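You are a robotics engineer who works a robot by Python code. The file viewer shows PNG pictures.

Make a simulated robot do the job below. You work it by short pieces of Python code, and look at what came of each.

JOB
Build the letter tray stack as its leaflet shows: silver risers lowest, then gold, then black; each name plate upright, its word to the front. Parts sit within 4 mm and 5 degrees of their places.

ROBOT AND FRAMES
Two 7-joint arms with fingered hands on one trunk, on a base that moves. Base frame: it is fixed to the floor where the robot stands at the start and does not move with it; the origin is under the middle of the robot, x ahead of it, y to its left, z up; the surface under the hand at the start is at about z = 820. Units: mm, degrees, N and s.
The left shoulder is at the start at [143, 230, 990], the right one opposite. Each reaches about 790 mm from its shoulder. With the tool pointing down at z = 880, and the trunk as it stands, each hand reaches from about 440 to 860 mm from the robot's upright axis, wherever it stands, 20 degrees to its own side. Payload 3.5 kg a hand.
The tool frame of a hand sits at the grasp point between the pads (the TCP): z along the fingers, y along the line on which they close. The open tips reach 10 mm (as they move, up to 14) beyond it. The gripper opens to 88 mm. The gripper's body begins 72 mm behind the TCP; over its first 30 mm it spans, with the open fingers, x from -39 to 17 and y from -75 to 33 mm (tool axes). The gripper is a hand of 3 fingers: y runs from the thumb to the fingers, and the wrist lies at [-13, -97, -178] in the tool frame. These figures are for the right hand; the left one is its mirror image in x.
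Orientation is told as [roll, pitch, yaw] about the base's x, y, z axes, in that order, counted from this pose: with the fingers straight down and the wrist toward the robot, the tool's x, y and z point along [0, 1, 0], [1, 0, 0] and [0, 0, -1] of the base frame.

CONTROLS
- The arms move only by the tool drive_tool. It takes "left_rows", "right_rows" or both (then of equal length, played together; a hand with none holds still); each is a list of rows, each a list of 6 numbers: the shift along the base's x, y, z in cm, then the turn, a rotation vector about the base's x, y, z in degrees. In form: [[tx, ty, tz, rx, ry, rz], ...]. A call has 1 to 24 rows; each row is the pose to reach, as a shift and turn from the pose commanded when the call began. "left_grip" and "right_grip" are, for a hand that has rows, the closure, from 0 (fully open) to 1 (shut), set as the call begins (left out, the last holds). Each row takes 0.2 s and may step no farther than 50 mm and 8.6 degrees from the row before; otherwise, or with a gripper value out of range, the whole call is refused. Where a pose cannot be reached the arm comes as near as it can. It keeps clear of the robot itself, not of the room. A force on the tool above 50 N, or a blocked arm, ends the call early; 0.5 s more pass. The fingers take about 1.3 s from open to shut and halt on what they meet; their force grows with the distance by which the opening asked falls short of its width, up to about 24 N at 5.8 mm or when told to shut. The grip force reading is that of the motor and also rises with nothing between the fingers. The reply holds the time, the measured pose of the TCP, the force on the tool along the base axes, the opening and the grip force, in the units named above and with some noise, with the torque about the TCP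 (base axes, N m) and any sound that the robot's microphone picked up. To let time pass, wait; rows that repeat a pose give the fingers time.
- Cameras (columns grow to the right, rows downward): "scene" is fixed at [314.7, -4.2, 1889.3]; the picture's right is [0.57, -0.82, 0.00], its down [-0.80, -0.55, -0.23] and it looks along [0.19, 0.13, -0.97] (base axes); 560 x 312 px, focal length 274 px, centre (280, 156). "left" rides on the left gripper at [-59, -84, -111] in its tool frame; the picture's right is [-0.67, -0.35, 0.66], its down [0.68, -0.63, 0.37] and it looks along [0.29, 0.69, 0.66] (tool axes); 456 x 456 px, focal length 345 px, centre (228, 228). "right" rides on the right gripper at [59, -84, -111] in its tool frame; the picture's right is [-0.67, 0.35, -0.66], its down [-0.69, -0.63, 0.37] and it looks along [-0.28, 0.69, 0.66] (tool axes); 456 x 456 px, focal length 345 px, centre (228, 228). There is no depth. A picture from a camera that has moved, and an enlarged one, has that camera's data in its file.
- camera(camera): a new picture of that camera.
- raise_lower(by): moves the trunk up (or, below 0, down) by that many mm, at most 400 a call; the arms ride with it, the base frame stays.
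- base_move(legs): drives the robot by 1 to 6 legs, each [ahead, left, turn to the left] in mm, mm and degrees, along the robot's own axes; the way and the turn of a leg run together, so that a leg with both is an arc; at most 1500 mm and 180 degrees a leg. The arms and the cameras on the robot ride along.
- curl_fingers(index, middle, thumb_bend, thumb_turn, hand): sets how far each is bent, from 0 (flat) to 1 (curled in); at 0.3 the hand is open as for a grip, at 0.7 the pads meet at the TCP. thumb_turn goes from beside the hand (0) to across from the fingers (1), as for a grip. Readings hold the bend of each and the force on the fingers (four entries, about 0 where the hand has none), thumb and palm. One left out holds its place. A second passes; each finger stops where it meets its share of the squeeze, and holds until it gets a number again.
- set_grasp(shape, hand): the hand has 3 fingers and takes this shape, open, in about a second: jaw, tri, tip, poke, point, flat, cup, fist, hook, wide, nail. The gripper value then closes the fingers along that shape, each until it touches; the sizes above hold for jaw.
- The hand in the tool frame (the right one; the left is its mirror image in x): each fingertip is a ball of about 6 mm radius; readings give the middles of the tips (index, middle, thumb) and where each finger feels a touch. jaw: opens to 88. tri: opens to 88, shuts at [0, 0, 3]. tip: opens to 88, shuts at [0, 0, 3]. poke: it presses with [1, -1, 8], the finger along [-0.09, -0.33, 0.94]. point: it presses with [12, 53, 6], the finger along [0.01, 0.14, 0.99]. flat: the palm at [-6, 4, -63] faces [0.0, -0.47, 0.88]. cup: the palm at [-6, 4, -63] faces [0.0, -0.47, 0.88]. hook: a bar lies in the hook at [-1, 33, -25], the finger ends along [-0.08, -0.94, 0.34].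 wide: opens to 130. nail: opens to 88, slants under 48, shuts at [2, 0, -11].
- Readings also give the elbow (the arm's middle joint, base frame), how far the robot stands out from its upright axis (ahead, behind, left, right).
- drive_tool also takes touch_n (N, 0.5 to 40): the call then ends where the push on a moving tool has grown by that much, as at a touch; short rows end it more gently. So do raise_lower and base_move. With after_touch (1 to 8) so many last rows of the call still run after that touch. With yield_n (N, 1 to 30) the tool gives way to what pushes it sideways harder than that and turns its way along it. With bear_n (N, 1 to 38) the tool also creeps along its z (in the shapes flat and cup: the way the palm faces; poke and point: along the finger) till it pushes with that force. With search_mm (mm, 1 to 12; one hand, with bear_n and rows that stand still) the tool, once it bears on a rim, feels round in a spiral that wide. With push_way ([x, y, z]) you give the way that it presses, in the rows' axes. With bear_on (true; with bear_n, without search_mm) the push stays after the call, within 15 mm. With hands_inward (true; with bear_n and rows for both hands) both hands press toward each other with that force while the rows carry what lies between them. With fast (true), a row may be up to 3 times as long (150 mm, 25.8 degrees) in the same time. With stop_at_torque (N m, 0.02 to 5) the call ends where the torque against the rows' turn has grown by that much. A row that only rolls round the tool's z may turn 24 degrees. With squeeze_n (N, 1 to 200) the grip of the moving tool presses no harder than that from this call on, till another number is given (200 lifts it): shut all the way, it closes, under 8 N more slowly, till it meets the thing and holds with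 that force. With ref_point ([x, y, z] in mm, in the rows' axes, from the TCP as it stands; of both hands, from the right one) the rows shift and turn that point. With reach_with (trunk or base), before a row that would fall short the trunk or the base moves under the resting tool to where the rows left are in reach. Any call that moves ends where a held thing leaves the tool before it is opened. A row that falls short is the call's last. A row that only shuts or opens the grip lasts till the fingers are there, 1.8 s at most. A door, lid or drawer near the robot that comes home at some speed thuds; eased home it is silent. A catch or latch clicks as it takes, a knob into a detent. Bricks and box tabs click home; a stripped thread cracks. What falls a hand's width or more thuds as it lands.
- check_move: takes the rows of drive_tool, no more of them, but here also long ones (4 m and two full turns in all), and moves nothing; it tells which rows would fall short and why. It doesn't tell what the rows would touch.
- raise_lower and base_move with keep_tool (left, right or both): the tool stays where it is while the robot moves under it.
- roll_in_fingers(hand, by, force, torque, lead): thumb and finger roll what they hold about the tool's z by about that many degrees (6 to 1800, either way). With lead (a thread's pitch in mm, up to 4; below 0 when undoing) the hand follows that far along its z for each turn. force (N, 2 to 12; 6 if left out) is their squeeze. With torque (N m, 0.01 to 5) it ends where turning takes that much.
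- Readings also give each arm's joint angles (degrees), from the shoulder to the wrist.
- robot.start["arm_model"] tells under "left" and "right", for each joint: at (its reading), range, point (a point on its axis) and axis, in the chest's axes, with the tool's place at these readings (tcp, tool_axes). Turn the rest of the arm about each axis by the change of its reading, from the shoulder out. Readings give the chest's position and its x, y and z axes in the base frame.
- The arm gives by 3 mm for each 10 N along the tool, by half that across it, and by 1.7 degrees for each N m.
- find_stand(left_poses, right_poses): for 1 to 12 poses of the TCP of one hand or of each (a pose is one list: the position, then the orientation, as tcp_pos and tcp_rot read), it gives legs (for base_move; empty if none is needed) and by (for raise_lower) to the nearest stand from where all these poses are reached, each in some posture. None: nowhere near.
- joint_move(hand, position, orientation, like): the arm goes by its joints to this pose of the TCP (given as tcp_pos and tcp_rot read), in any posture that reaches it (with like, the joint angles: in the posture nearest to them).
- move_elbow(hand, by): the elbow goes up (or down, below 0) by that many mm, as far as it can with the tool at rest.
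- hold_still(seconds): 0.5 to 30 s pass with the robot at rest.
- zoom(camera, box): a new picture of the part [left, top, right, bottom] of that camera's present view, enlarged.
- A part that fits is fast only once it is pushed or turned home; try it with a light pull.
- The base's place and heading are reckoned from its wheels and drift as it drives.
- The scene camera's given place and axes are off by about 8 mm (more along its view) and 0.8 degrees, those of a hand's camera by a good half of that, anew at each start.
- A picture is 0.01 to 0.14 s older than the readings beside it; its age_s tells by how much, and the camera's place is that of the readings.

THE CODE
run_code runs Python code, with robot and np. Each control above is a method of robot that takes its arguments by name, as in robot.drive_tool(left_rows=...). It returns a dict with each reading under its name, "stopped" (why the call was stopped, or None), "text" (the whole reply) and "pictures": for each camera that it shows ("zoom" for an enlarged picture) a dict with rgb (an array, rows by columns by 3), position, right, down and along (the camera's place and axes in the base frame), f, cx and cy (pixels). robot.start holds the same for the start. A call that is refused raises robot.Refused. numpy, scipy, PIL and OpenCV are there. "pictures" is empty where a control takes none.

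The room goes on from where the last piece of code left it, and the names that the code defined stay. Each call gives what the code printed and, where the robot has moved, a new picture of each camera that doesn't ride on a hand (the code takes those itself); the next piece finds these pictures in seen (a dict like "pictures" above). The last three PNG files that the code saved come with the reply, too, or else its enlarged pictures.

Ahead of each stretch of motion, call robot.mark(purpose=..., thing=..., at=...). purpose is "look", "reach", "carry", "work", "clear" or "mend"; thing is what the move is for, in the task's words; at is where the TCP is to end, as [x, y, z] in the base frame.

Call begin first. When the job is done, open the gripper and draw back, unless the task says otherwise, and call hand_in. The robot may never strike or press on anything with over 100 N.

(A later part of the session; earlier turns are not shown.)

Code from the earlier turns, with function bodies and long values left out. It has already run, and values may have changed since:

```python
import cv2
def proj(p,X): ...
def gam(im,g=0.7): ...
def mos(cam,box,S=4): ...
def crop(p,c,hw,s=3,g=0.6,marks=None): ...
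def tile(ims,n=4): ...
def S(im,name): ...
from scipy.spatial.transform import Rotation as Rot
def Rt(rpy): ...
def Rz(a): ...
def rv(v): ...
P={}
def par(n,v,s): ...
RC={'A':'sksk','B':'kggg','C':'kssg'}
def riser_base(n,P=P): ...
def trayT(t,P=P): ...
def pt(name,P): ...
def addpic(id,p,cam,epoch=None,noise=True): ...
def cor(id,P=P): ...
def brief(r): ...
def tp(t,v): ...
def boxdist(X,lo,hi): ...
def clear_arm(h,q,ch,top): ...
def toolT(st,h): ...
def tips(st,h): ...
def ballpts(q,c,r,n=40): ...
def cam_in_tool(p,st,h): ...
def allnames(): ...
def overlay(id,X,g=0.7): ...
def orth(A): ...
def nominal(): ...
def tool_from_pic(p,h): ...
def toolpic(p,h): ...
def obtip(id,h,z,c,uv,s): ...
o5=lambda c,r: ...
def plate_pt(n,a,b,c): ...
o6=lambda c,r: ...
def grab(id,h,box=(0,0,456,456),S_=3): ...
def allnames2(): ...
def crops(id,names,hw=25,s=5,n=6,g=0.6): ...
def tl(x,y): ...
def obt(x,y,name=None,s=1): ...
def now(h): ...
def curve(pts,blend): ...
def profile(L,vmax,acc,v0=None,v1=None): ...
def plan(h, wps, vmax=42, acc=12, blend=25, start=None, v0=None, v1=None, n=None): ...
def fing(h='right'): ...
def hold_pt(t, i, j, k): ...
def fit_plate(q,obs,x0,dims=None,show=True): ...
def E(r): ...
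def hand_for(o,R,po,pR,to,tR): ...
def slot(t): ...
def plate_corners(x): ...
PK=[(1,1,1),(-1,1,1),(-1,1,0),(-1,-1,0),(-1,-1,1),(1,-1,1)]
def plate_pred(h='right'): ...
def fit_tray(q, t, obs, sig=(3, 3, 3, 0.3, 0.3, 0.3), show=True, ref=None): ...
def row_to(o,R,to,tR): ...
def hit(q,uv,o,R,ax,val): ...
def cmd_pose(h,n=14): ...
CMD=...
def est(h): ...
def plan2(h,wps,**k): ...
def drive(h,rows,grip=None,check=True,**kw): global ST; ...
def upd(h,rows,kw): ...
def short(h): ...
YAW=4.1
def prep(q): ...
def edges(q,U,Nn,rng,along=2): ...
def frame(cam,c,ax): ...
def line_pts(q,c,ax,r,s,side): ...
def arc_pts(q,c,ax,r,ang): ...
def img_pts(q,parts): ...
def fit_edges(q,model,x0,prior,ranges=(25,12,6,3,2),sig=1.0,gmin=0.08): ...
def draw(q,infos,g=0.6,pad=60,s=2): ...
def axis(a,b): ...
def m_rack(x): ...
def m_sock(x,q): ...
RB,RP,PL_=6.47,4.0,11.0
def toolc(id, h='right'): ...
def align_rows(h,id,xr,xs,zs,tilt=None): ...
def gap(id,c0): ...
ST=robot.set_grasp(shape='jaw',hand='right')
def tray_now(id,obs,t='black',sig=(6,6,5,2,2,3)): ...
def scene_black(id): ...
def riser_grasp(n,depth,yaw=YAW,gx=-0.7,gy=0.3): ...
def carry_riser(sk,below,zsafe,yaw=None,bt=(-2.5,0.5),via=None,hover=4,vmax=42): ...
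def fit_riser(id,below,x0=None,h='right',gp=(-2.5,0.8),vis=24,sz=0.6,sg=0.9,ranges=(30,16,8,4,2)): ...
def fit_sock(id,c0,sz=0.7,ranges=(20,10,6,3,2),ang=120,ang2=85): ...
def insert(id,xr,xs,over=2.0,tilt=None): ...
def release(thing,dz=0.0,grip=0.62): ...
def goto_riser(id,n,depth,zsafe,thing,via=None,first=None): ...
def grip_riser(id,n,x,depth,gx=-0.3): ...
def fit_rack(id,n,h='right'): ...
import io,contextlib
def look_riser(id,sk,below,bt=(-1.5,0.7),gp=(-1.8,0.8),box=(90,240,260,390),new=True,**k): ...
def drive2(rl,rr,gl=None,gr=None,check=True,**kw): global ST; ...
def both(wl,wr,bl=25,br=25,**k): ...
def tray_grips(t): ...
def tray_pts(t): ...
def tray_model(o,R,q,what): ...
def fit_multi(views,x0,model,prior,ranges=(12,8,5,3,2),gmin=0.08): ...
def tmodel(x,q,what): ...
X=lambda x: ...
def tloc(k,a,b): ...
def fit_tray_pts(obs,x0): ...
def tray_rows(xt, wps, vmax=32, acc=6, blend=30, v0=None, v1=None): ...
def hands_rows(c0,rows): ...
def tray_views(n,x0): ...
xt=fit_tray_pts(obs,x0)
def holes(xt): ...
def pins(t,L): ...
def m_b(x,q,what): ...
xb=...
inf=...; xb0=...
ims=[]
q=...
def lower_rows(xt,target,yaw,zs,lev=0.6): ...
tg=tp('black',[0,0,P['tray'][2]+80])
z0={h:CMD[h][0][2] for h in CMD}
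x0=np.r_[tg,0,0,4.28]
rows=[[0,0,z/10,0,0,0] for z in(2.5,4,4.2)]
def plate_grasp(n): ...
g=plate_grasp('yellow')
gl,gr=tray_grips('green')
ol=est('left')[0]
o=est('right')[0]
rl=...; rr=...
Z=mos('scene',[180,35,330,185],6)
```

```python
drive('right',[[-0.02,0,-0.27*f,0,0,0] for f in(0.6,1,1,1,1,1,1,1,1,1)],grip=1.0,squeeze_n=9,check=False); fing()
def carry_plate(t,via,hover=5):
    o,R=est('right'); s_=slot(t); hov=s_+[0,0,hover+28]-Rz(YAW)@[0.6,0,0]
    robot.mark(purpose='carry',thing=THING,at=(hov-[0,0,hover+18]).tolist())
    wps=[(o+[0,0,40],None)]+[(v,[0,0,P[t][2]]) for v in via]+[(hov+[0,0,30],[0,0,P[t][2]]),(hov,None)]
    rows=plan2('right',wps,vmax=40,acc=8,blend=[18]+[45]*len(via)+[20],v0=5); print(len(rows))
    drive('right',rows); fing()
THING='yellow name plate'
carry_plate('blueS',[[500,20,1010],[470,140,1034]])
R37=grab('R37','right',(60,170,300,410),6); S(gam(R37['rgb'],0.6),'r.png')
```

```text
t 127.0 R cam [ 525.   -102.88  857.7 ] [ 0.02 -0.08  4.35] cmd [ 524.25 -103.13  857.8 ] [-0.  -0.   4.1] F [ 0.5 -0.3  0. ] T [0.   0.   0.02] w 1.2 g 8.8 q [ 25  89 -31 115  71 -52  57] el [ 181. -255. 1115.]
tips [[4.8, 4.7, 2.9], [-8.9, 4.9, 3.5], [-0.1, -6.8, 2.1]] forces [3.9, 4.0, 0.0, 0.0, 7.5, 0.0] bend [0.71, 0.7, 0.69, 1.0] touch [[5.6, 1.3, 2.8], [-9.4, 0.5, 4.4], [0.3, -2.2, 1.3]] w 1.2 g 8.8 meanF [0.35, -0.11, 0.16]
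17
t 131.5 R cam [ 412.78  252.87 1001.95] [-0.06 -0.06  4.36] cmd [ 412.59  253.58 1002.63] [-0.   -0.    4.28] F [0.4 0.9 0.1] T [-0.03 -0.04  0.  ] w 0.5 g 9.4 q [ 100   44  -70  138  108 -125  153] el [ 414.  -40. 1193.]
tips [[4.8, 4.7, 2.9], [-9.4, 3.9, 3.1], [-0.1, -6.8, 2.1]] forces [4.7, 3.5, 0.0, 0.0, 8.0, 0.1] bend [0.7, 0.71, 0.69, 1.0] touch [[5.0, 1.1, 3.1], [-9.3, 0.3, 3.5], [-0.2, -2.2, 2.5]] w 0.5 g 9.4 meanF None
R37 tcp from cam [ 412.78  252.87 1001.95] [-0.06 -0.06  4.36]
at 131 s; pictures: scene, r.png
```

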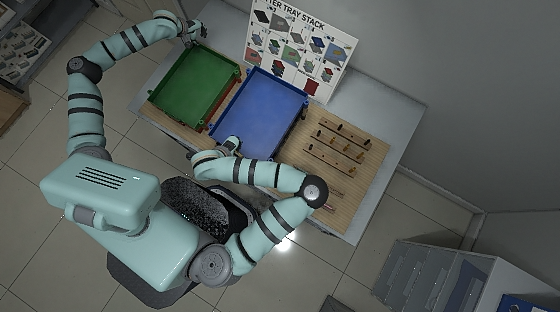

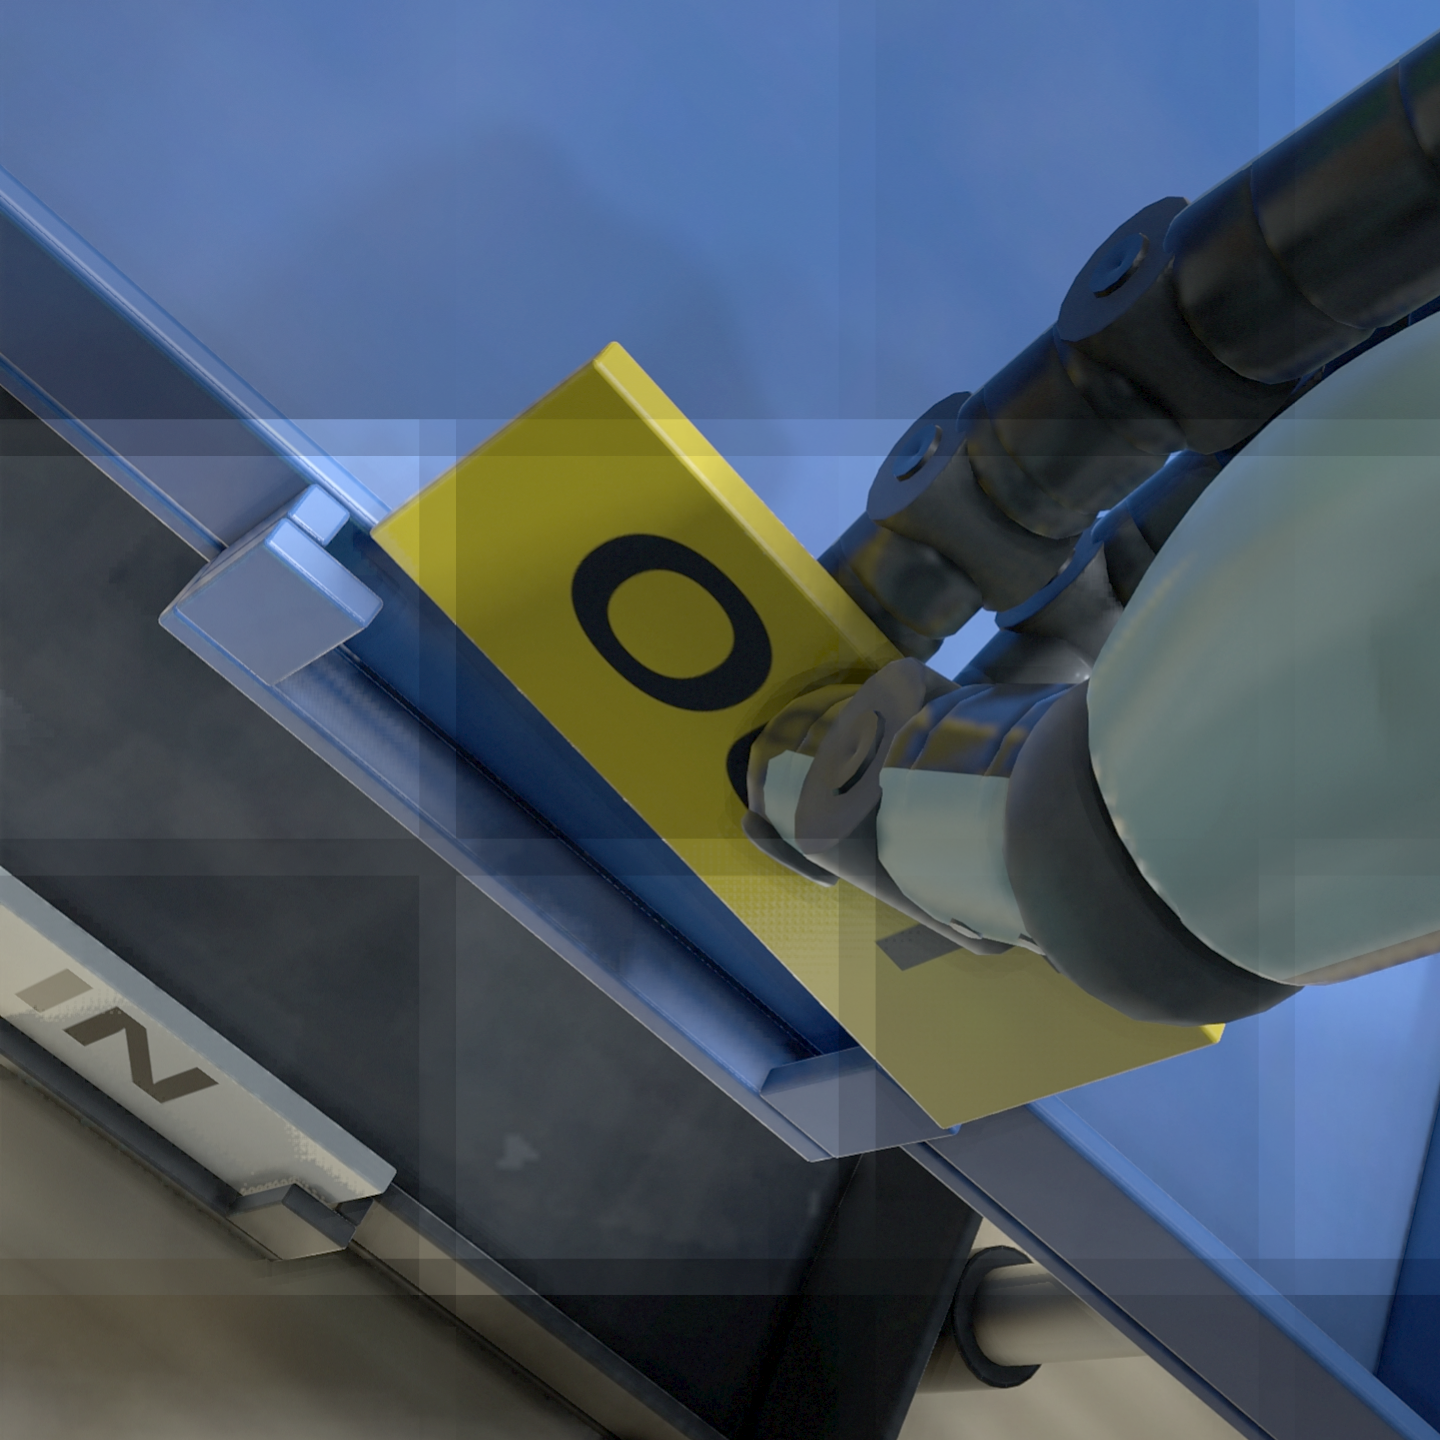

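```python
S(crops('R37',[(605,355),(380,530),(945,1120),(1215,1035),(320,512),(372,612),(170,615),(870,1060),(950,1130),(815,1155),(275,535),(275,682)],hw=40,s=4,n=4,g=0.6),'c.png')
```

```text
at 131 s; pictures: c.png
```

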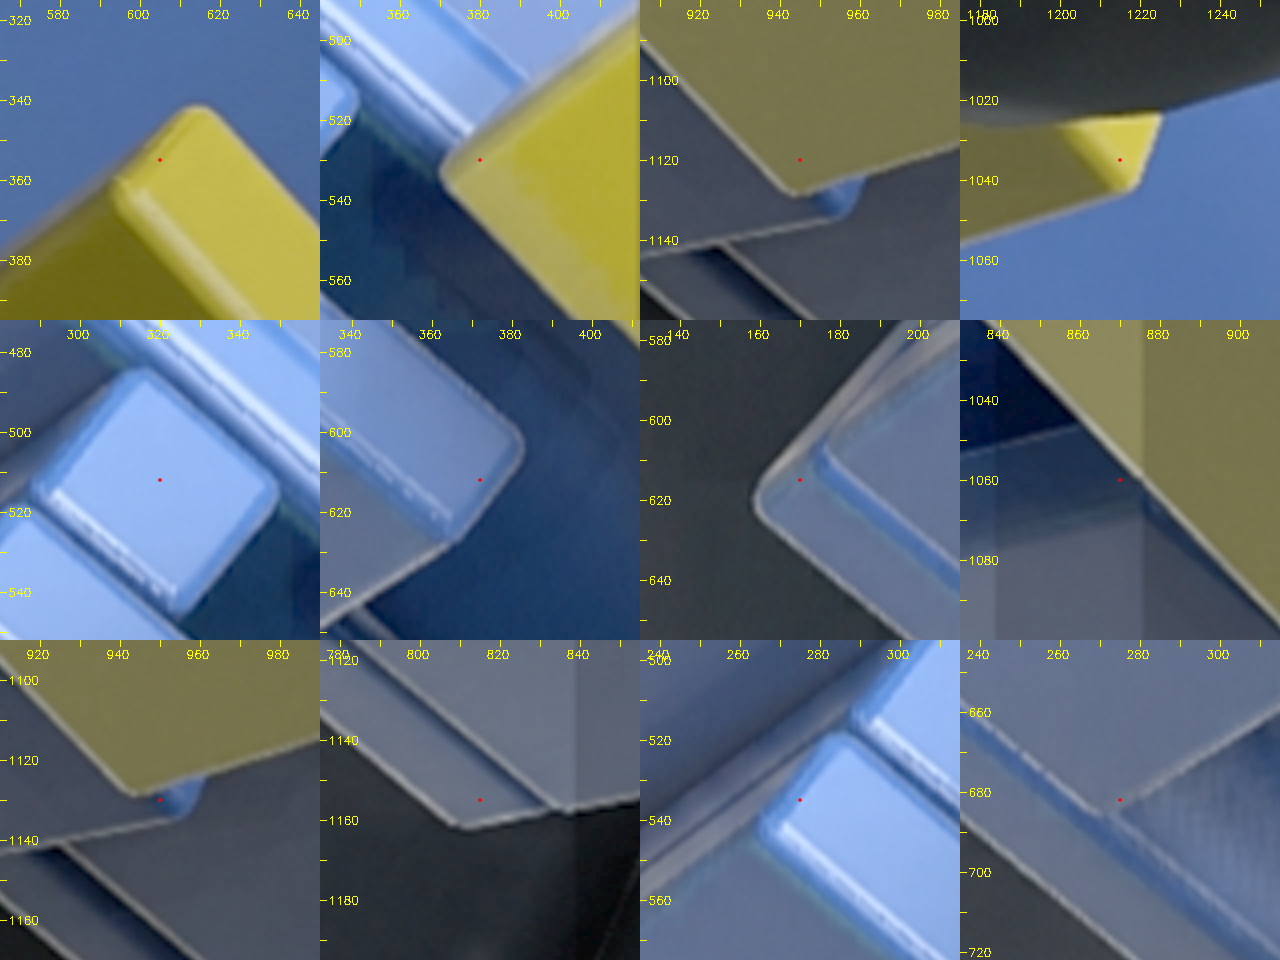

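```python
PD=np.array([35.12,31.1,1.48])
def plate_corners(x): return np.array([x[:3]+E(x[3:])@[a*PD[2],b*PD[0],c*PD[1]] for a,b,c in PK])
def plate_vs_slot(id,t,pl,ho):
    q=cor(id); o,R=toolc(id)
    xp=fit_plate(q,[(tl(*c),k) for c,k in zip(pl,PK) if c is not None],[*(o+[0,0,-28]),0,0,4],dims=PD)
    dx=fit_tray(q,t,[(tl(*c),hold_pt(t,*k)) for c,k in ho],ref=slot(t),sig=(3,3,3,.3,.3,.3))
    sR=rv(dx[3:])@trayT(t)[1]; so=slot(t)+dx[:3]
    print('plate in slot frame',(xp[:3]-so)@sR,Rot.from_matrix(sR.T@E(xp[3:])).as_euler('xyz',degrees=True),'in tool',(xp[:3]-o)@R)
    print('tips in plate frame',((o+np.array(ST['right_fingertips'])@R.T-xp[:3])@E(xp[3:])).round(1).tolist())
    return xp,so,sR
xp,so,sR=plate_vs_slot('R37','blueS',[(200,98),(108,190),(435,178),(791,198),(1133,192),None],
 [((138,361),(0,2,1)),((284,490),(0,1,1)),((176,618),(1,1,1)),((28,488),(1,2,1)),((529,447),(1,3,1)),((453,543),(2,3,1)),((748,503),(2,2,0)),((184,821),(2,-2,1)),((463,831),(2,-2,0)),((752,828),(2,2,1)),((1101,818),(2,3,2)),((846,724),(1,2,1))])
```

```text
plate bottom centre [411.   251.89 972.35] rpy [-0.65  5.98 -1.53] res [-0.6  1.2  1.4 -0.3 -1.3 -1.3  2.1  0.8 -1.5 -0.4] sd [0.19 0.13 0.26 0.2  0.26 0.21]
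shift [-0.64 -0.76 -0.19] turn [ 0.06 -0.03  0.04] rms 0.8703710248125763 sd [0.17 0.05 0.3  0.17 0.2  0.12]
plate in slot frame [-2.41 -0.8   3.61] [-0.71  6.01 -5.86] in tool [-0.82 -1.88 29.6 ]
tips in plate frame [[3.1, 6.0, 27.2], [3.8, -8.2, 27.0], [-7.8, -0.1, 26.8]]
at 131 s; pictures: none, as the robot has not moved
```

```python
def plate_rows(id,xp,so,sR,zs,dxy=(0,0)):
    o,R=toolc(id); rows=[]; full=Rot.from_matrix(sR@E(xp[3:]).T).as_rotvec(degrees=True)
    for f,z in zs:
        t=so+sR@[dxy[0],dxy[1],z]; t[:2]=xp[:2]+(t[:2]-xp[:2])*f
        rows.append(np.round(np.r_[(t+rv(full*f)@(o-xp[:3])-o)/10,full*f],3).tolist())
    return rows
rows=plate_rows('R37',xp,so,sR,[(0.3,3.8),(0.7,3.4),(1,2.8),(1,2.8)]); print(rows[-1])
drive('right',rows); fing()
R38=grab('R38','right',(60,170,300,410),6)
def plate_crops(id,t,xp0):
    q=cor(id); uv=proj(q,plate_corners(xp0))
    hk=[(0,2,1),(1,3,1),(2,2,0),(1,-3,1),(2,-2,1),(2,-2,0),(2,2,1),(2,3,2)]
    hu=[proj(q,pt(hold_pt(t,*k),P)+so-slot(t)) for k in hk]; hu[0]=hu[0]+[3,25]; hu[4]=hu[4]+[10,-15]
    S(crops(id,[tuple((uv[0]+uv[1])/2),tuple(uv[2]),tuple(uv[3]),tuple((uv[4]+uv[5])/2)]+[tuple(u) for u in hu],hw=40,s=4,n=4,g=0.6),'c.png')
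def carried(id0,xp,id1):
    o0,R0_=toolc(id0); o1,R1_=toolc(id1); D=R1_@R0_.T
    return np.r_[o1+D@(xp[:3]-o0),Rot.from_matrix(D@E(xp[3:])).as_euler('xyz',degrees=True)]
plate_crops('R38','blueS',carried('R37',xp,'R38')); S(gam(R38['rgb'],0.6),'r.png')
```

```text
[-0.084, 0.055, -0.078, 0.852, -5.996, 5.809]
t 132.3 R cam [ 413.24  252.64 1000.47] [ 0.19 -5.97 10.  ] cmd [ 411.75  254.13 1001.85] [ 0.1  -6.05 10.09] F [-0.7  0.5  0.5] T [-0.02  0.01  0.01] w 0.5 g 8.9 q [  97   44  -70  142  100 -126  151] el [ 414.  -43. 1179.]
tips [[4.8, 4.7, 2.9], [-9.4, 3.9, 3.1], [-0.1, -6.8, 2.1]] forces [4.7, 3.3, 0.0, 0.0, 8.0, 0.0] bend [0.7, 0.71, 0.69, 1.0] touch [[5.1, 1.2, 2.7], [-9.2, 0.5, 3.1], [0.3, -1.7, 1.7]] w 0.5 g 8.9 meanF None
R38 tcp from cam [ 413.24  252.64 1000.47] [ 0.19 -5.97 10.  ]
at 132 s; pictures: scene, c.png, r.png
```

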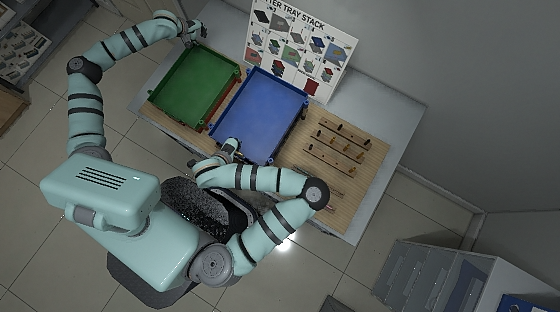

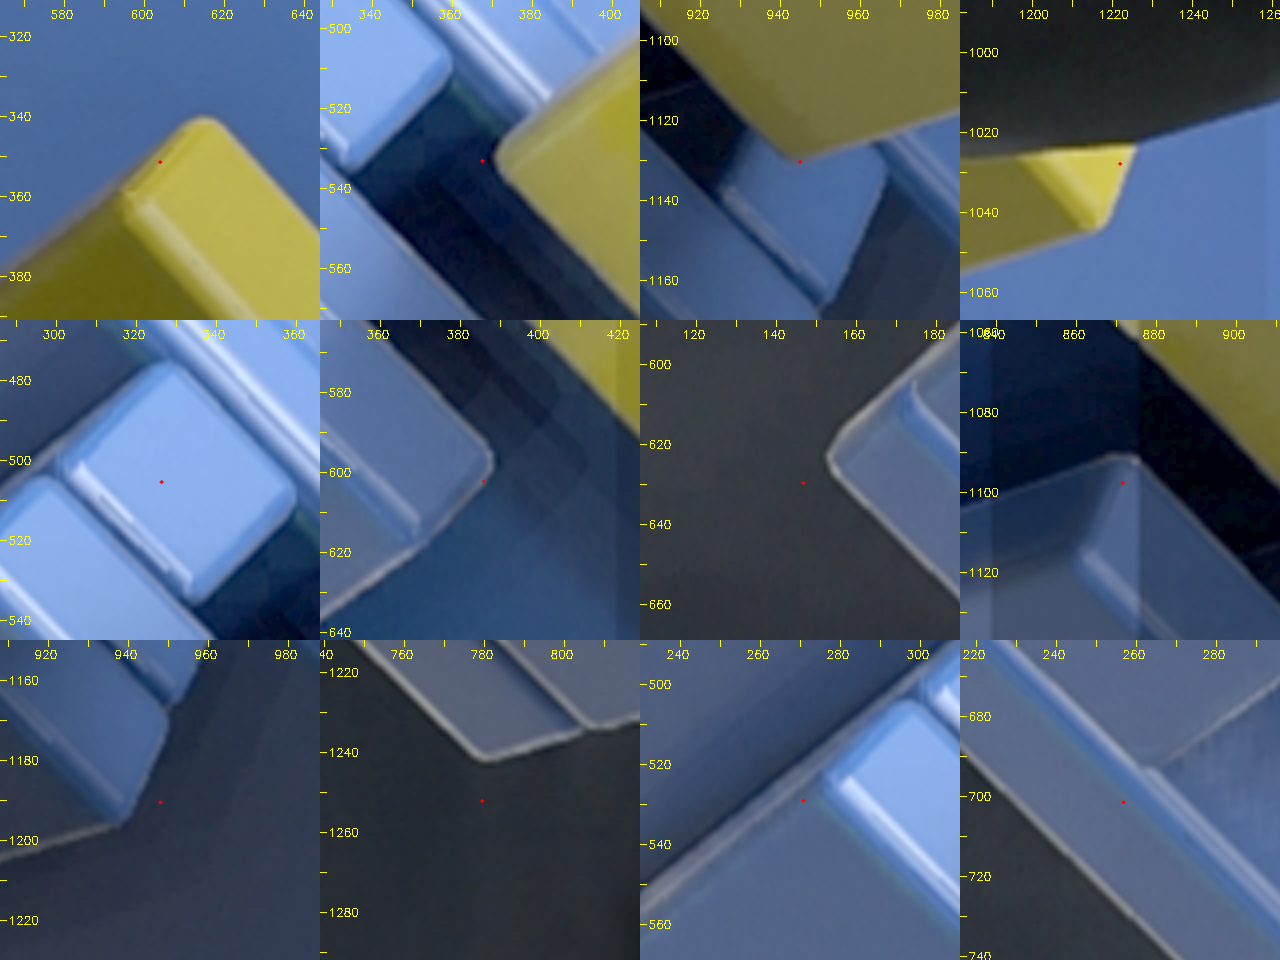

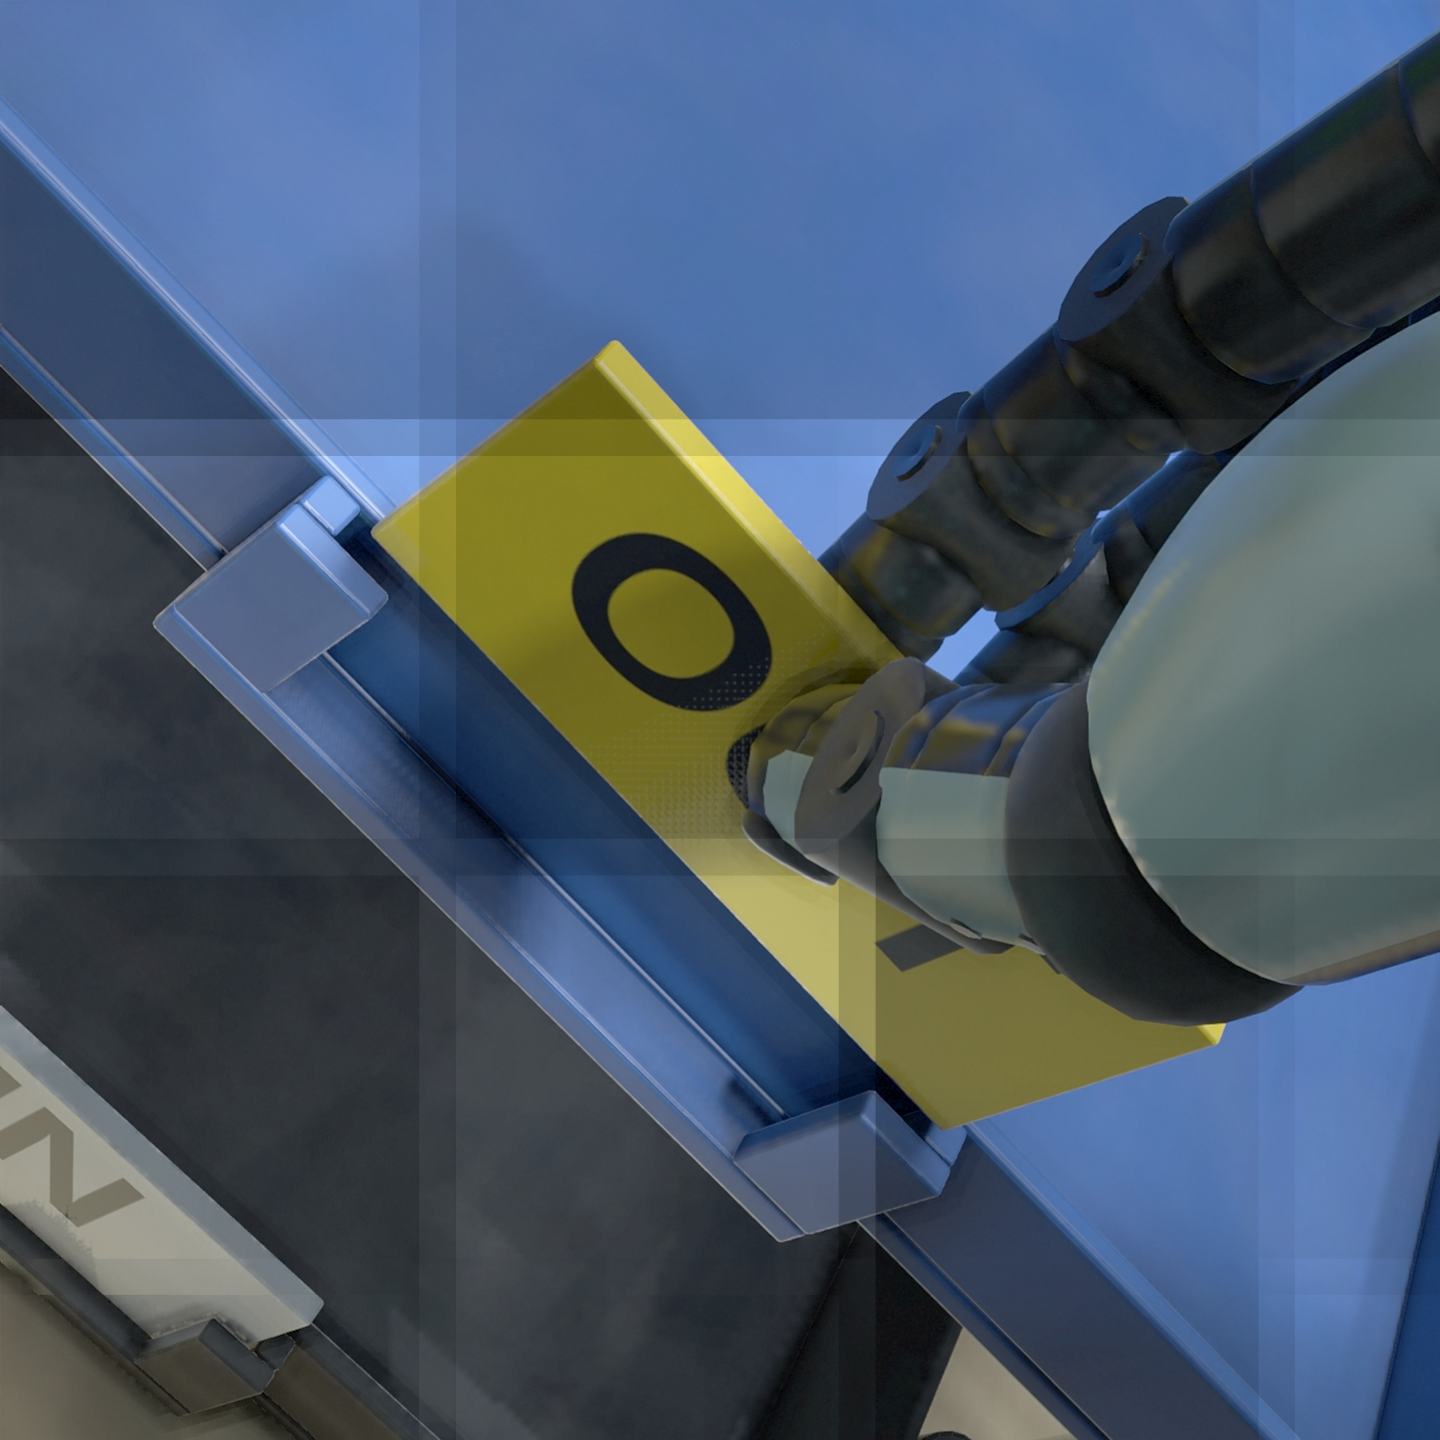

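```python
xp,so,sR=plate_vs_slot('R38','blueS',[(208,110),(116,201),(489,158),(795,163),(1101,230),None],
 [((168,356),(0,2,1)),((300,492),(0,1,1)),((192,604),(1,1,1)),((54,465),(1,2,1)),((499,464),(1,3,1)),((414,548),(2,3,1)),((823,459),(2,2,0)),((1132,451),(1,-3,1)),((1074,553),(2,-3,1)),((121,825),(2,-2,1)),((172,708),(1,-2,1)),((483,765),(2,-2,0)),((820,778),(2,2,1)),((1147,773),(2,3,2)),((891,172),(0,-2,1)),((718,192),(1,-1,1))])
print((plate_corners(xp)-so)@sR)
```

```text
plate bottom centre [414.55 252.16 970.92] rpy [0.19 0.   3.95] res [-0.8  1.   1.1 -0.4 -0.6 -0.9  1.   0.5 -0.6 -0.3] sd [0.22 0.11 0.25 0.19 0.26 0.2 ]
shift [ 0.31 -0.62 -0.5 ] turn [0.08 0.02 0.08] rms 0.9600871571250915 sd [0.13 0.04 0.18 0.16 0.2  0.13]
plate in slot frame [ 0.18 -0.85  2.48] [ 0.11 -0.01 -0.41] in tool [-0.8  -1.88 29.52]
tips in plate frame [[3.2, 6.0, 27.2], [3.9, -8.2, 26.9], [-7.8, -0.1, 26.8]]
[[  1.91  34.2   33.65]
 [ -1.05  34.22  33.65]
 [ -1.05  34.28   2.55]
 [ -1.55 -35.96   2.41]
 [ -1.55 -36.02  33.51]
 [  1.41 -36.04  33.51]]
at 132 s; pictures: none, as the robot has not moved
```

```python
rows=plate_rows('R38',xp,so,sR,[(0.7,2),(1,1.3),(1,0),(1,-2),(1,-5),(1,-9),(1,-13),(1,-17),(1,-20)],dxy=(-0.1,0))
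print(np.round(rows,2))
print(est('right'))
```

```text
[[-0.02  0.06 -0.05 -0.08 -0.    0.28]
 [-0.04  0.09 -0.12 -0.11 -0.    0.41]
 [-0.04  0.09 -0.25 -0.11 -0.    0.41]
 [-0.04  0.09 -0.45 -0.11 -0.    0.41]
 [-0.04  0.09 -0.75 -0.11 -0.    0.41]
 [-0.04  0.09 -1.15 -0.11 -0.    0.41]
 [-0.04  0.09 -1.55 -0.11 -0.    0.41]
 [-0.04  0.09 -1.95 -0.11 -0.    0.41]
 [-0.04  0.09 -2.25 -0.11 -0.    0.41]]
(array([ 412.55,  254.13, 1001.15]), array([[-0.18,  0.98,  0.1 ],
       [ 0.98,  0.17,  0.02],
       [ 0.  ,  0.11, -0.99]]))
at 132 s; pictures: none, as the robot has not moved
```

```python
o0=est('right')[0].copy()
robot.mark(purpose='carry',thing='yellow OUT name plate',at=(o0+[0,0,-20.5]).tolist())
drive('right',rows,touch_n=5)
print(ST['text'][:900])
print(est('right')[0]-o0)
```

```text
t 134.4 R cam [412.98 254.22 980.74] [ 0.08 -5.82 10.52] cmd [411.39 255.04 979.37] [-0.01 -6.03 10.51] F [-0.4 -1.5  3.5] T [ 0.   -0.01  0.05] w 1.0 g 8.8 q [  94   42  -72  142   96 -127  151] el [ 415.  -40. 1155.]
clock: 134.4
left_tcp_pos: [704.2, 655.7, 948.5]
left_tcp_rot: [-0.3, -0.1, 4.0]
left_contact_force: [-0.4, -0.6, 0.1]
left_ft_torque: [-0.02, -0.03, 0.0]
left_gripper_width: 28.4
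left_grasp_force: 0.1
left_shape: jaw
left_bend: [0.57, 0.58, 0.56, 1.0]
left_finger forces: [0.0, 0.0, 0.0, 0.0, 0.0, 0.0]
left_fingertips: [[-5.5, 20.3, 4.3], [9.6, 20.0, 3.4], [0.0, -21.3, 1.4]]
left_joint angles: [79.8, 70.2, -69.1, 74.8, 91.2, -62.1, 49.5]
left_elbow: [327.1, 737.4, 1148.2]
right_tcp_pos: [411.5, 255.8, 980.8]
right_tcp_rot: [0.1, -6.0, 10.5]
right_contact_force: [-0.4, -1.5, 3.5]
right_ft_torque: [0.0, -0.01, 0.05]
right_gripper_width: 1.0
right_grasp_force: 8.8
right_shape: jaw
right_bend: [0.7, 0.71, 0.68, 1.0]
right_finger forces: [4.6, 3.9, 0.1, 0.1, 8.5, 0.1]
right_fingertips: [[4.8, 4.7, 2.9], [-9.9, 3.6, 3.2], [-0.1, -6.8, 2.1]]
right_touch: [[5.1, 0.6, 3.8], [-9.1, -0.1, 2.9], [0.
[ -0.36   0.91 -22.48]
at 134 s; pictures: scene
```

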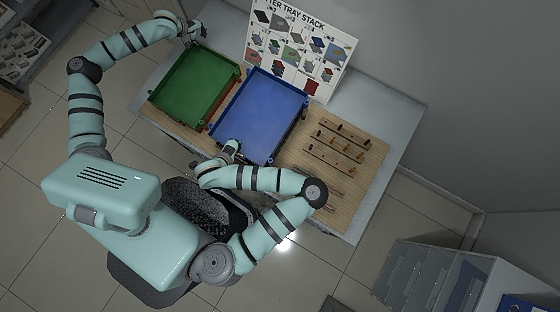

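```python
print(ST['stopped'])
p=grab('R39','right',(60,170,300,410),4)
S(p['rgb'],'a.png')
```

```text
None
R39 tcp from cam [412.98 254.22 980.74] [ 0.08 -5.82 10.52]
at 134 s; pictures: a.png
```

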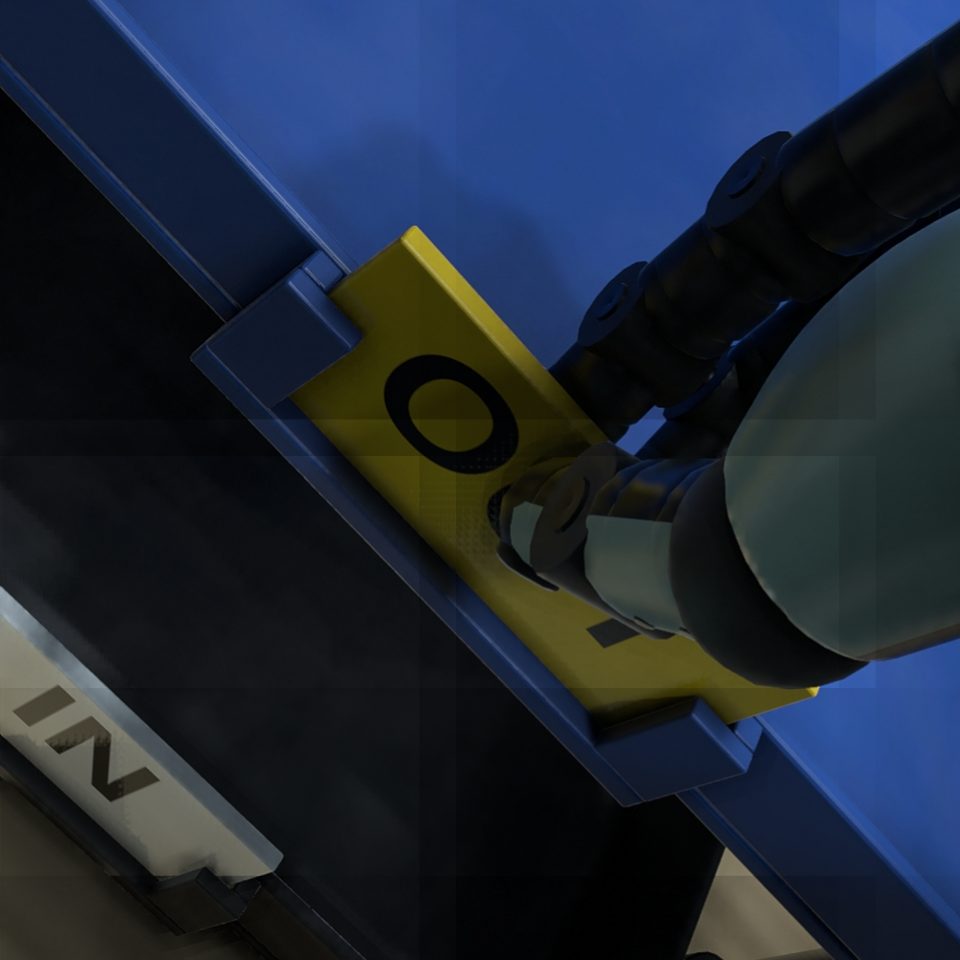

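```python
for n in ['A2','A4','B1','C1','B2','B3','B4','C4']: print(n,riser_base(n))
for a in (1,-1):
    for b in (1,-1): print(a,b,pt(('sock','blueS',a,b),P))
```

```text
A2 [741.95   2.49 845.16]
A4 [ 750.56 -116.91  845.16]
B1 [673.05  57.54 845.16]
C1 [608.46  52.88 845.16]
B2 [677.36  -2.16 845.16]
B3 [681.66 -61.86 845.16]
B4 [ 685.97 -121.56  845.16]
C4 [ 621.38 -126.22  845.16]
1 1 [687.94 398.82 986.44]
1 -1 [706.5  150.81 986.44]
-1 1 [438.9  380.19 986.44]
-1 -1 [457.46 132.18 986.44]
at 134 s; pictures: none, as the robot has not moved
```

```python
print(RC)
release('yellow OUT name plate',0.8)
x=goto_riser('R40','B2',31,1032,'gold riser',via=[[570,85,1030]])
print(x, riser_base('B2'))
```

```text
{'A': 'sksk', 'B': 'kggg', 'C': 'kssg'}
t 137.2 R cam [413.66 256.27 979.31] [ 0.1  -5.88 10.52] cmd [411.39 255.04 980.27] [-0.01 -6.03 10.51] F [-0.4  0.3  0.1] T [-0.04  0.   -0.02] w 33.4 g 0.0 q [  94   42  -72  142   96 -128  151] el [ 416.  -40. 1157.]
tips [[4.7, 22.7, 2.9], [-8.7, 23.1, 3.1], [0.0, -23.0, 1.8]] forces [0.0, 0.0, 0.0, 0.0, 0.0, 0.1] bend [0.55, 0.55, 0.55, 1.0] touch None w 33.4 g 0.0 meanF None
16
t 141.6 R cam [678.28  -1.61 882.6 ] [0.05 0.17 3.99] cmd [677.24  -1.89 883.47] [ 0.  -0.   4.1] F [-0.3  0.6 -0.2] T [-0.04 -0.02  0.02] w 33.4 g 0.1 q [ 57  57 -40  87  73 -76  55] el [ 326. -161. 1042.]
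R40 tcp from cam [678.28  -1.61 882.6 ] [0.05 0.17 3.99]
B2 shift [0.96 0.85 0.65] in tool [ 0.27  0.17 36.78] inl 0.93
[678.31  -1.31 845.82] [677.36  -2.16 845.16]
at 142 s; pictures: scene, c.png
```

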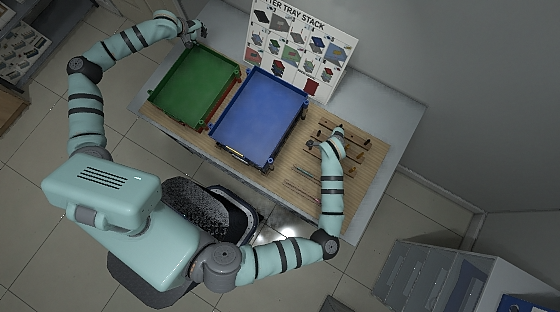

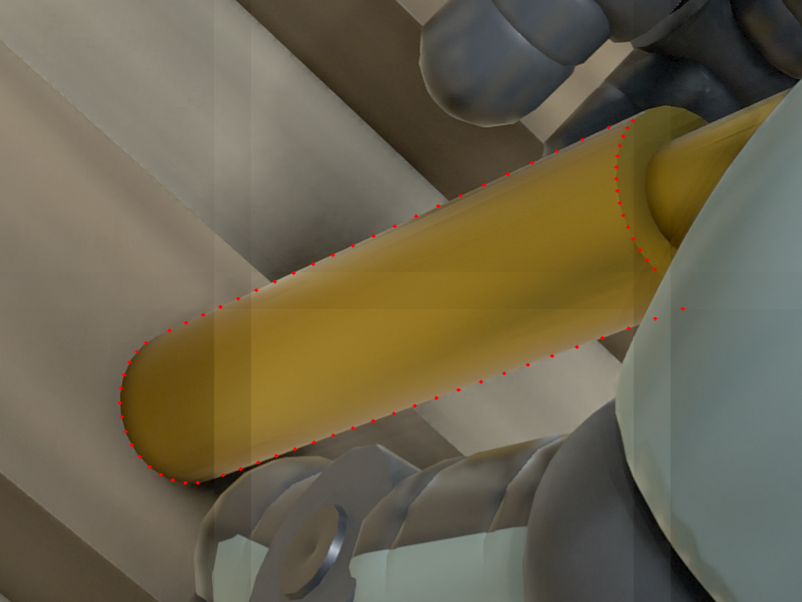

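```python
def grip_riser(id,n,x,depth,gx=-0.3,grip=0.965):
    o,R=toolc(id); L={'s':80,'g':62,'k':44}[RC[n[0]][int(n[1])-1]]
    g=x+[0,0,L-depth+3]-R@[gx,0.3,0]; d=(g-o)/10; print('d',d*10)
    drive('right',[[*(d*f),0,0,0] for f in(0.6,1,1,1,1,1,1,1,1)],grip=grip,squeeze_n=8,check=False); fing()
    return L-depth+3
below=grip_riser('R40','B2',x,31); print(below)
```

```text
d [-0.28  0.58 -2.78]
t 143.9 R cam [677.19  -2.3  879.48] [-0.02  0.09  3.95] cmd [676.96  -1.31 880.69] [ 0.  -0.   4.1] F [0.3 0.2 0.6] T [-0.01 -0.01  0.01] w 6.2 g 5.2 q [ 57  57 -40  87  73 -76  55] el [ 327. -156. 1042.]
tips [[4.9, 8.8, 2.3], [-9.0, 7.4, 3.0], [-0.5, -11.2, 2.4]] forces [3.5, 2.6, 0.0, 0.0, 4.4, 0.1] bend [0.68, 0.69, 0.66, 1.0] touch [[2.7, 5.1, 2.9], [-5.6, 4.7, 3.3], [-0.1, -6.2, 1.8]] w 6.2 g 5.2 meanF [-0.03, 0.02, 0.3]
34
at 144 s; pictures: scene
```

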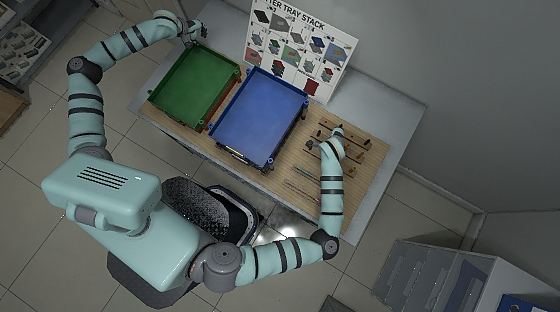

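```python
def carry_riser(sk,below,zlift,yaw=None,bt=(-1.5,0.5),via=None,hover=4,vmax=42,go=True):
    o,R=est('right'); Rn=Rt([0,0,YAW if yaw is None else yaw])
    hov=sk+[0,0,16+hover]-Rn@np.array([bt[0],bt[1],below])
    robot.mark(purpose='carry',thing=THING,at=(hov-[0,0,16+hover]).tolist())
    wps=[([o[0],o[1],zlift],None)]+[(v,None) for v in (via or [])]+[([hov[0],hov[1],hov[2]+18],Rn),(hov,None)]
    rows=plan2('right',wps,vmax=vmax,acc=9,blend=[max(min(zlift-o[2]-22,35),8)]+[45]*len(via or [])+[16],v0=5); print(len(rows))
    if not go: return rows,o
    drive('right',rows); fing()
THING='gold riser'
sk=pt(('sock','blueS',1,1),P)
rows,o=carry_riser(sk,below,985,yaw=20,via=[[672,90,1060]],go=False)
print(np.round(np.array(rows)[:,:3]*10+o))
print(robot.check_move(right_rows=rows)['text'])
```

```text
18
[[ 678.   -1.  885.]
 [ 678.   -1.  898.]
 [ 678.   -1.  920.]
 [ 678.   -1.  950.]
 [ 677.    8.  987.]
 [ 675.   36. 1016.]
 [ 674.   67. 1040.]
 [ 673.  104. 1056.]
 [ 675.  143. 1060.]
 [ 676.  183. 1060.]
 [ 678.  223. 1059.]
 [ 680.  263. 1059.]
 [ 682.  303. 1059.]
 [ 684.  342. 1059.]
 [ 686.  373. 1059.]
 [ 687.  395. 1057.]
 [ 687.  400. 1046.]
 [ 687.  400. 1040.]]
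every row is in reach
right fingertips at the last pose, as now bent (base frame): [[693.0, 408.0, 1038.0], [696.0, 394.0, 1038.0], [676.0, 396.0, 1039.0]]
at 144 s; pictures: scene
```

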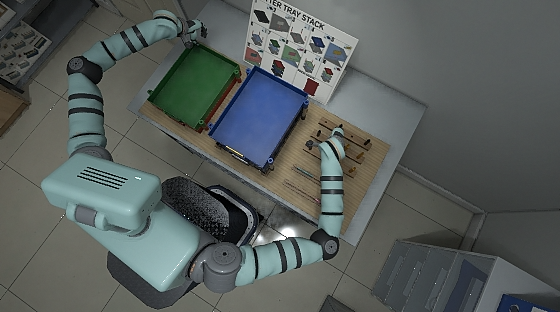

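```python
drive('right',rows); fing()
xr,xs=look_riser('R41',sk,below)
```

```text
t 148.7 R cam [ 685.5   399.27 1040.06] [-0.08 -0.06 20.04] cmd [ 686.16  400.06 1041.14] [ 0. -0. 20.] F [-0.6  0.2  0.5] T [ 0.02 -0.03 -0.01] w 8.0 g 5.2 q [102   8 -51  46  79 -89  62] el [ 412.  140. 1156.]
tips [[5.9, 8.4, 2.8], [-9.0, 7.4, 3.0], [-0.5, -11.2, 2.4]] forces [3.5, 1.6, 0.0, 0.1, 4.2, 0.0] bend [0.69, 0.7, 0.65, 1.0] touch [[3.0, 5.2, 3.3], [-6.0, 4.0, 1.9], [0.3, -5.2, 2.0]] w 8.0 g 5.2 meanF None
R41 tcp from cam [ 685.5   399.27 1040.06] [-0.08 -0.06 20.04]
riser shoulder [ 685.8   399.16 1006.03] tilt(x,y) [ 3.37 -0.88] pin 11.37 | in tool [-0.16  0.21 34.03] prior [0.16 0.56 1.14] med 0.29 inl 0.80
socket [688.31 398.5  986.92] shift [ 0.37 -0.32  0.49] inl 0.72
tip - hole [-3.44  0.91  3.13]
at 149 s; pictures: scene, c.png
```

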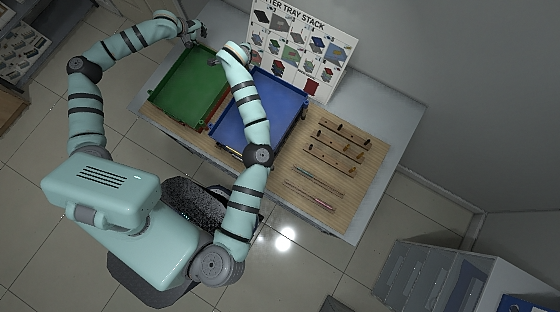

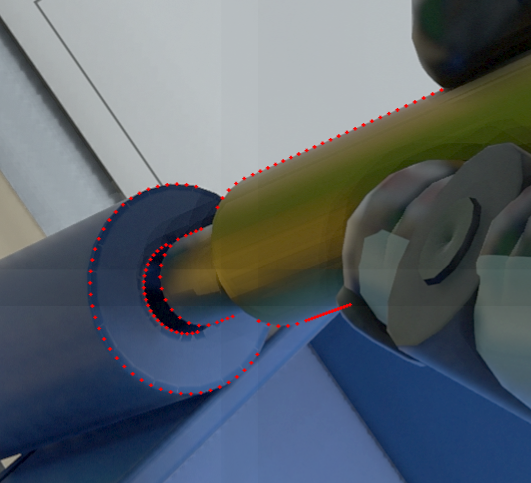

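```python
q=cor('R41')
print(q['rgb'].shape)
im=np.clip((q['rgb']/255.)**0.7*255,0,255).astype(np.uint8)
S(im,'a.png')
```

```text
(900, 1020, 3)
at 149 s; pictures: a.png
```

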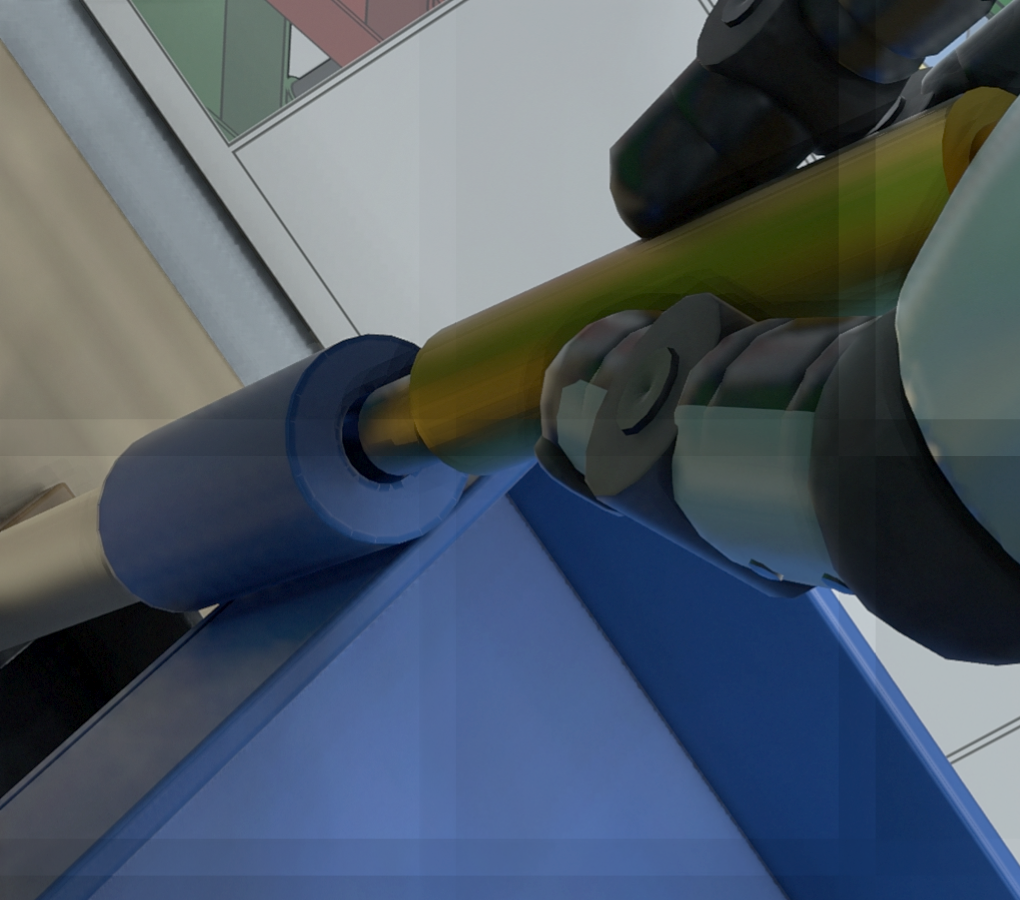

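```python
def fit_riser2(id,L,below,x0,gp=(-1.8,0.8),ranges=(16,8,4,2),pinend=True,lowfar=None,vis=24):
    q=cor(id); o,R=toolc(id)
    def model(x):
        c=x[:3]; ax=axis(x[3],x[4]); Lv=max(below-vis,3)
        m=[line_pts(q,c,ax,RB,np.linspace(1,max(Lv-3,2),8),1),line_pts(q,c,ax,RB,np.r_[np.linspace(1,below-8,16),np.linspace(below+6,L-2,10)],-1),
           arc_pts(q,c,ax,RB,np.linspace(-85,85,24)),arc_pts(q,c+L*ax,ax,RB,np.linspace(-135,-10,18)),
           line_pts(q,c,ax,RP,np.linspace(-10.8,-8.5,4),1),line_pts(q,c,ax,RP,np.linspace(-10.8,-8.5,4),-1)]
        if pinend: m.append(arc_pts(q,c-ax*11.3,ax,RP,np.linspace(-80,80,12)))
        return m
    def prior(x):
        c=(x[:3]-o)@R; ax=axis(x[3],x[4])@R; g=c+ax*(2.5-c[2])/ax[2]
        return np.r_[(np.linalg.norm(c-g)+2.5-below)/1.5,(g[:2]-gp)/0.9,x[3:5]/6]
    x,i=fit_edges(q,model,x0[:5],lambda x:2.0*prior(x),ranges=ranges)
    print('riser shoulder',x[:3],'tilt(x,y)',x[3:5],'| in tool',(x[:3]-o)@R,'prior',prior(x)[:3],'med %.2f inl %.2f'%(i['med'],i['inl']),'sd',i['sd'])
    return x,i
def look_riser2(id,sk,below,L,bt=(-1.5,0.7),gp=(-1.8,0.8),box=(90,220,280,390),new=True,**k):
    if new: grab(id,'right',box,6)
    o,R=toolc(id); q=cor(id); res=[]
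    for a in(-4,-2,0,2,4):
      for b in(-1.2,1.2):
        d=a*np.array([-0.57,0.82])+b*np.array([0.82,0.57]); dw=R@[d[0],d[1],0]
        with contextlib.redirect_stdout(io.StringIO()) as f:
            res.append(fit_riser2(id,L,below,[*(o+R@[bt[0]+d[0],bt[1]+d[1],below]),-np.degrees(dw[0]/below),-np.degrees(dw[1]/below)],gp=gp,ranges=(22,12,6,3,2),**k)+(f.getvalue(),))
    xr,i1,txt=max(res,key=lambda r:r[1]['inl']); print(txt,end='')
    res=[]
    for d in([0,0,0],[1.5,0,0],[-1.5,0,0],[0,1.5,0],[0,-1.5,0]):
        m=lambda x:[arc_pts(q,x[:3],axis(0,0),9.5,np.linspace(-120,120,40)),arc_pts(q,x[:3],axis(0,0),4.2,np.linspace(-85,85,24))]
        res.append(fit_edges(q,m,sk+d,lambda x:2*(x[:3]-sk)/[3,3,0.9],ranges=(18,10,6,3,2)))
    xs,i2=max(res,key=lambda r:r[1]['inl']); print('socket',xs,'shift',xs-sk,'inl %.2f'%i2['inl'])
    print('tip - hole',xr[:3]-16*axis(*xr[3:5])-xs); S(draw(q,[i1,i2],pad=50,s=1),'c.png'); return xr,xs
xr,xs=look_riser2('R41',sk,below,62,new=False)
```

```text
riser shoulder [ 686.27  399.07 1005.45] tilt(x,y) [ 2.05 -0.55] | in tool [-0.4   0.62 34.61] prior [0.43 0.75 0.92] med 0.27 inl 0.81 sd [0.18 0.04 0.29 0.16 0.03]
socket [688.31 398.5  986.92] shift [ 0.37 -0.32  0.49] inl 0.72
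tip - hole [-2.61  0.73  2.53]
at 149 s; pictures: c.png
```

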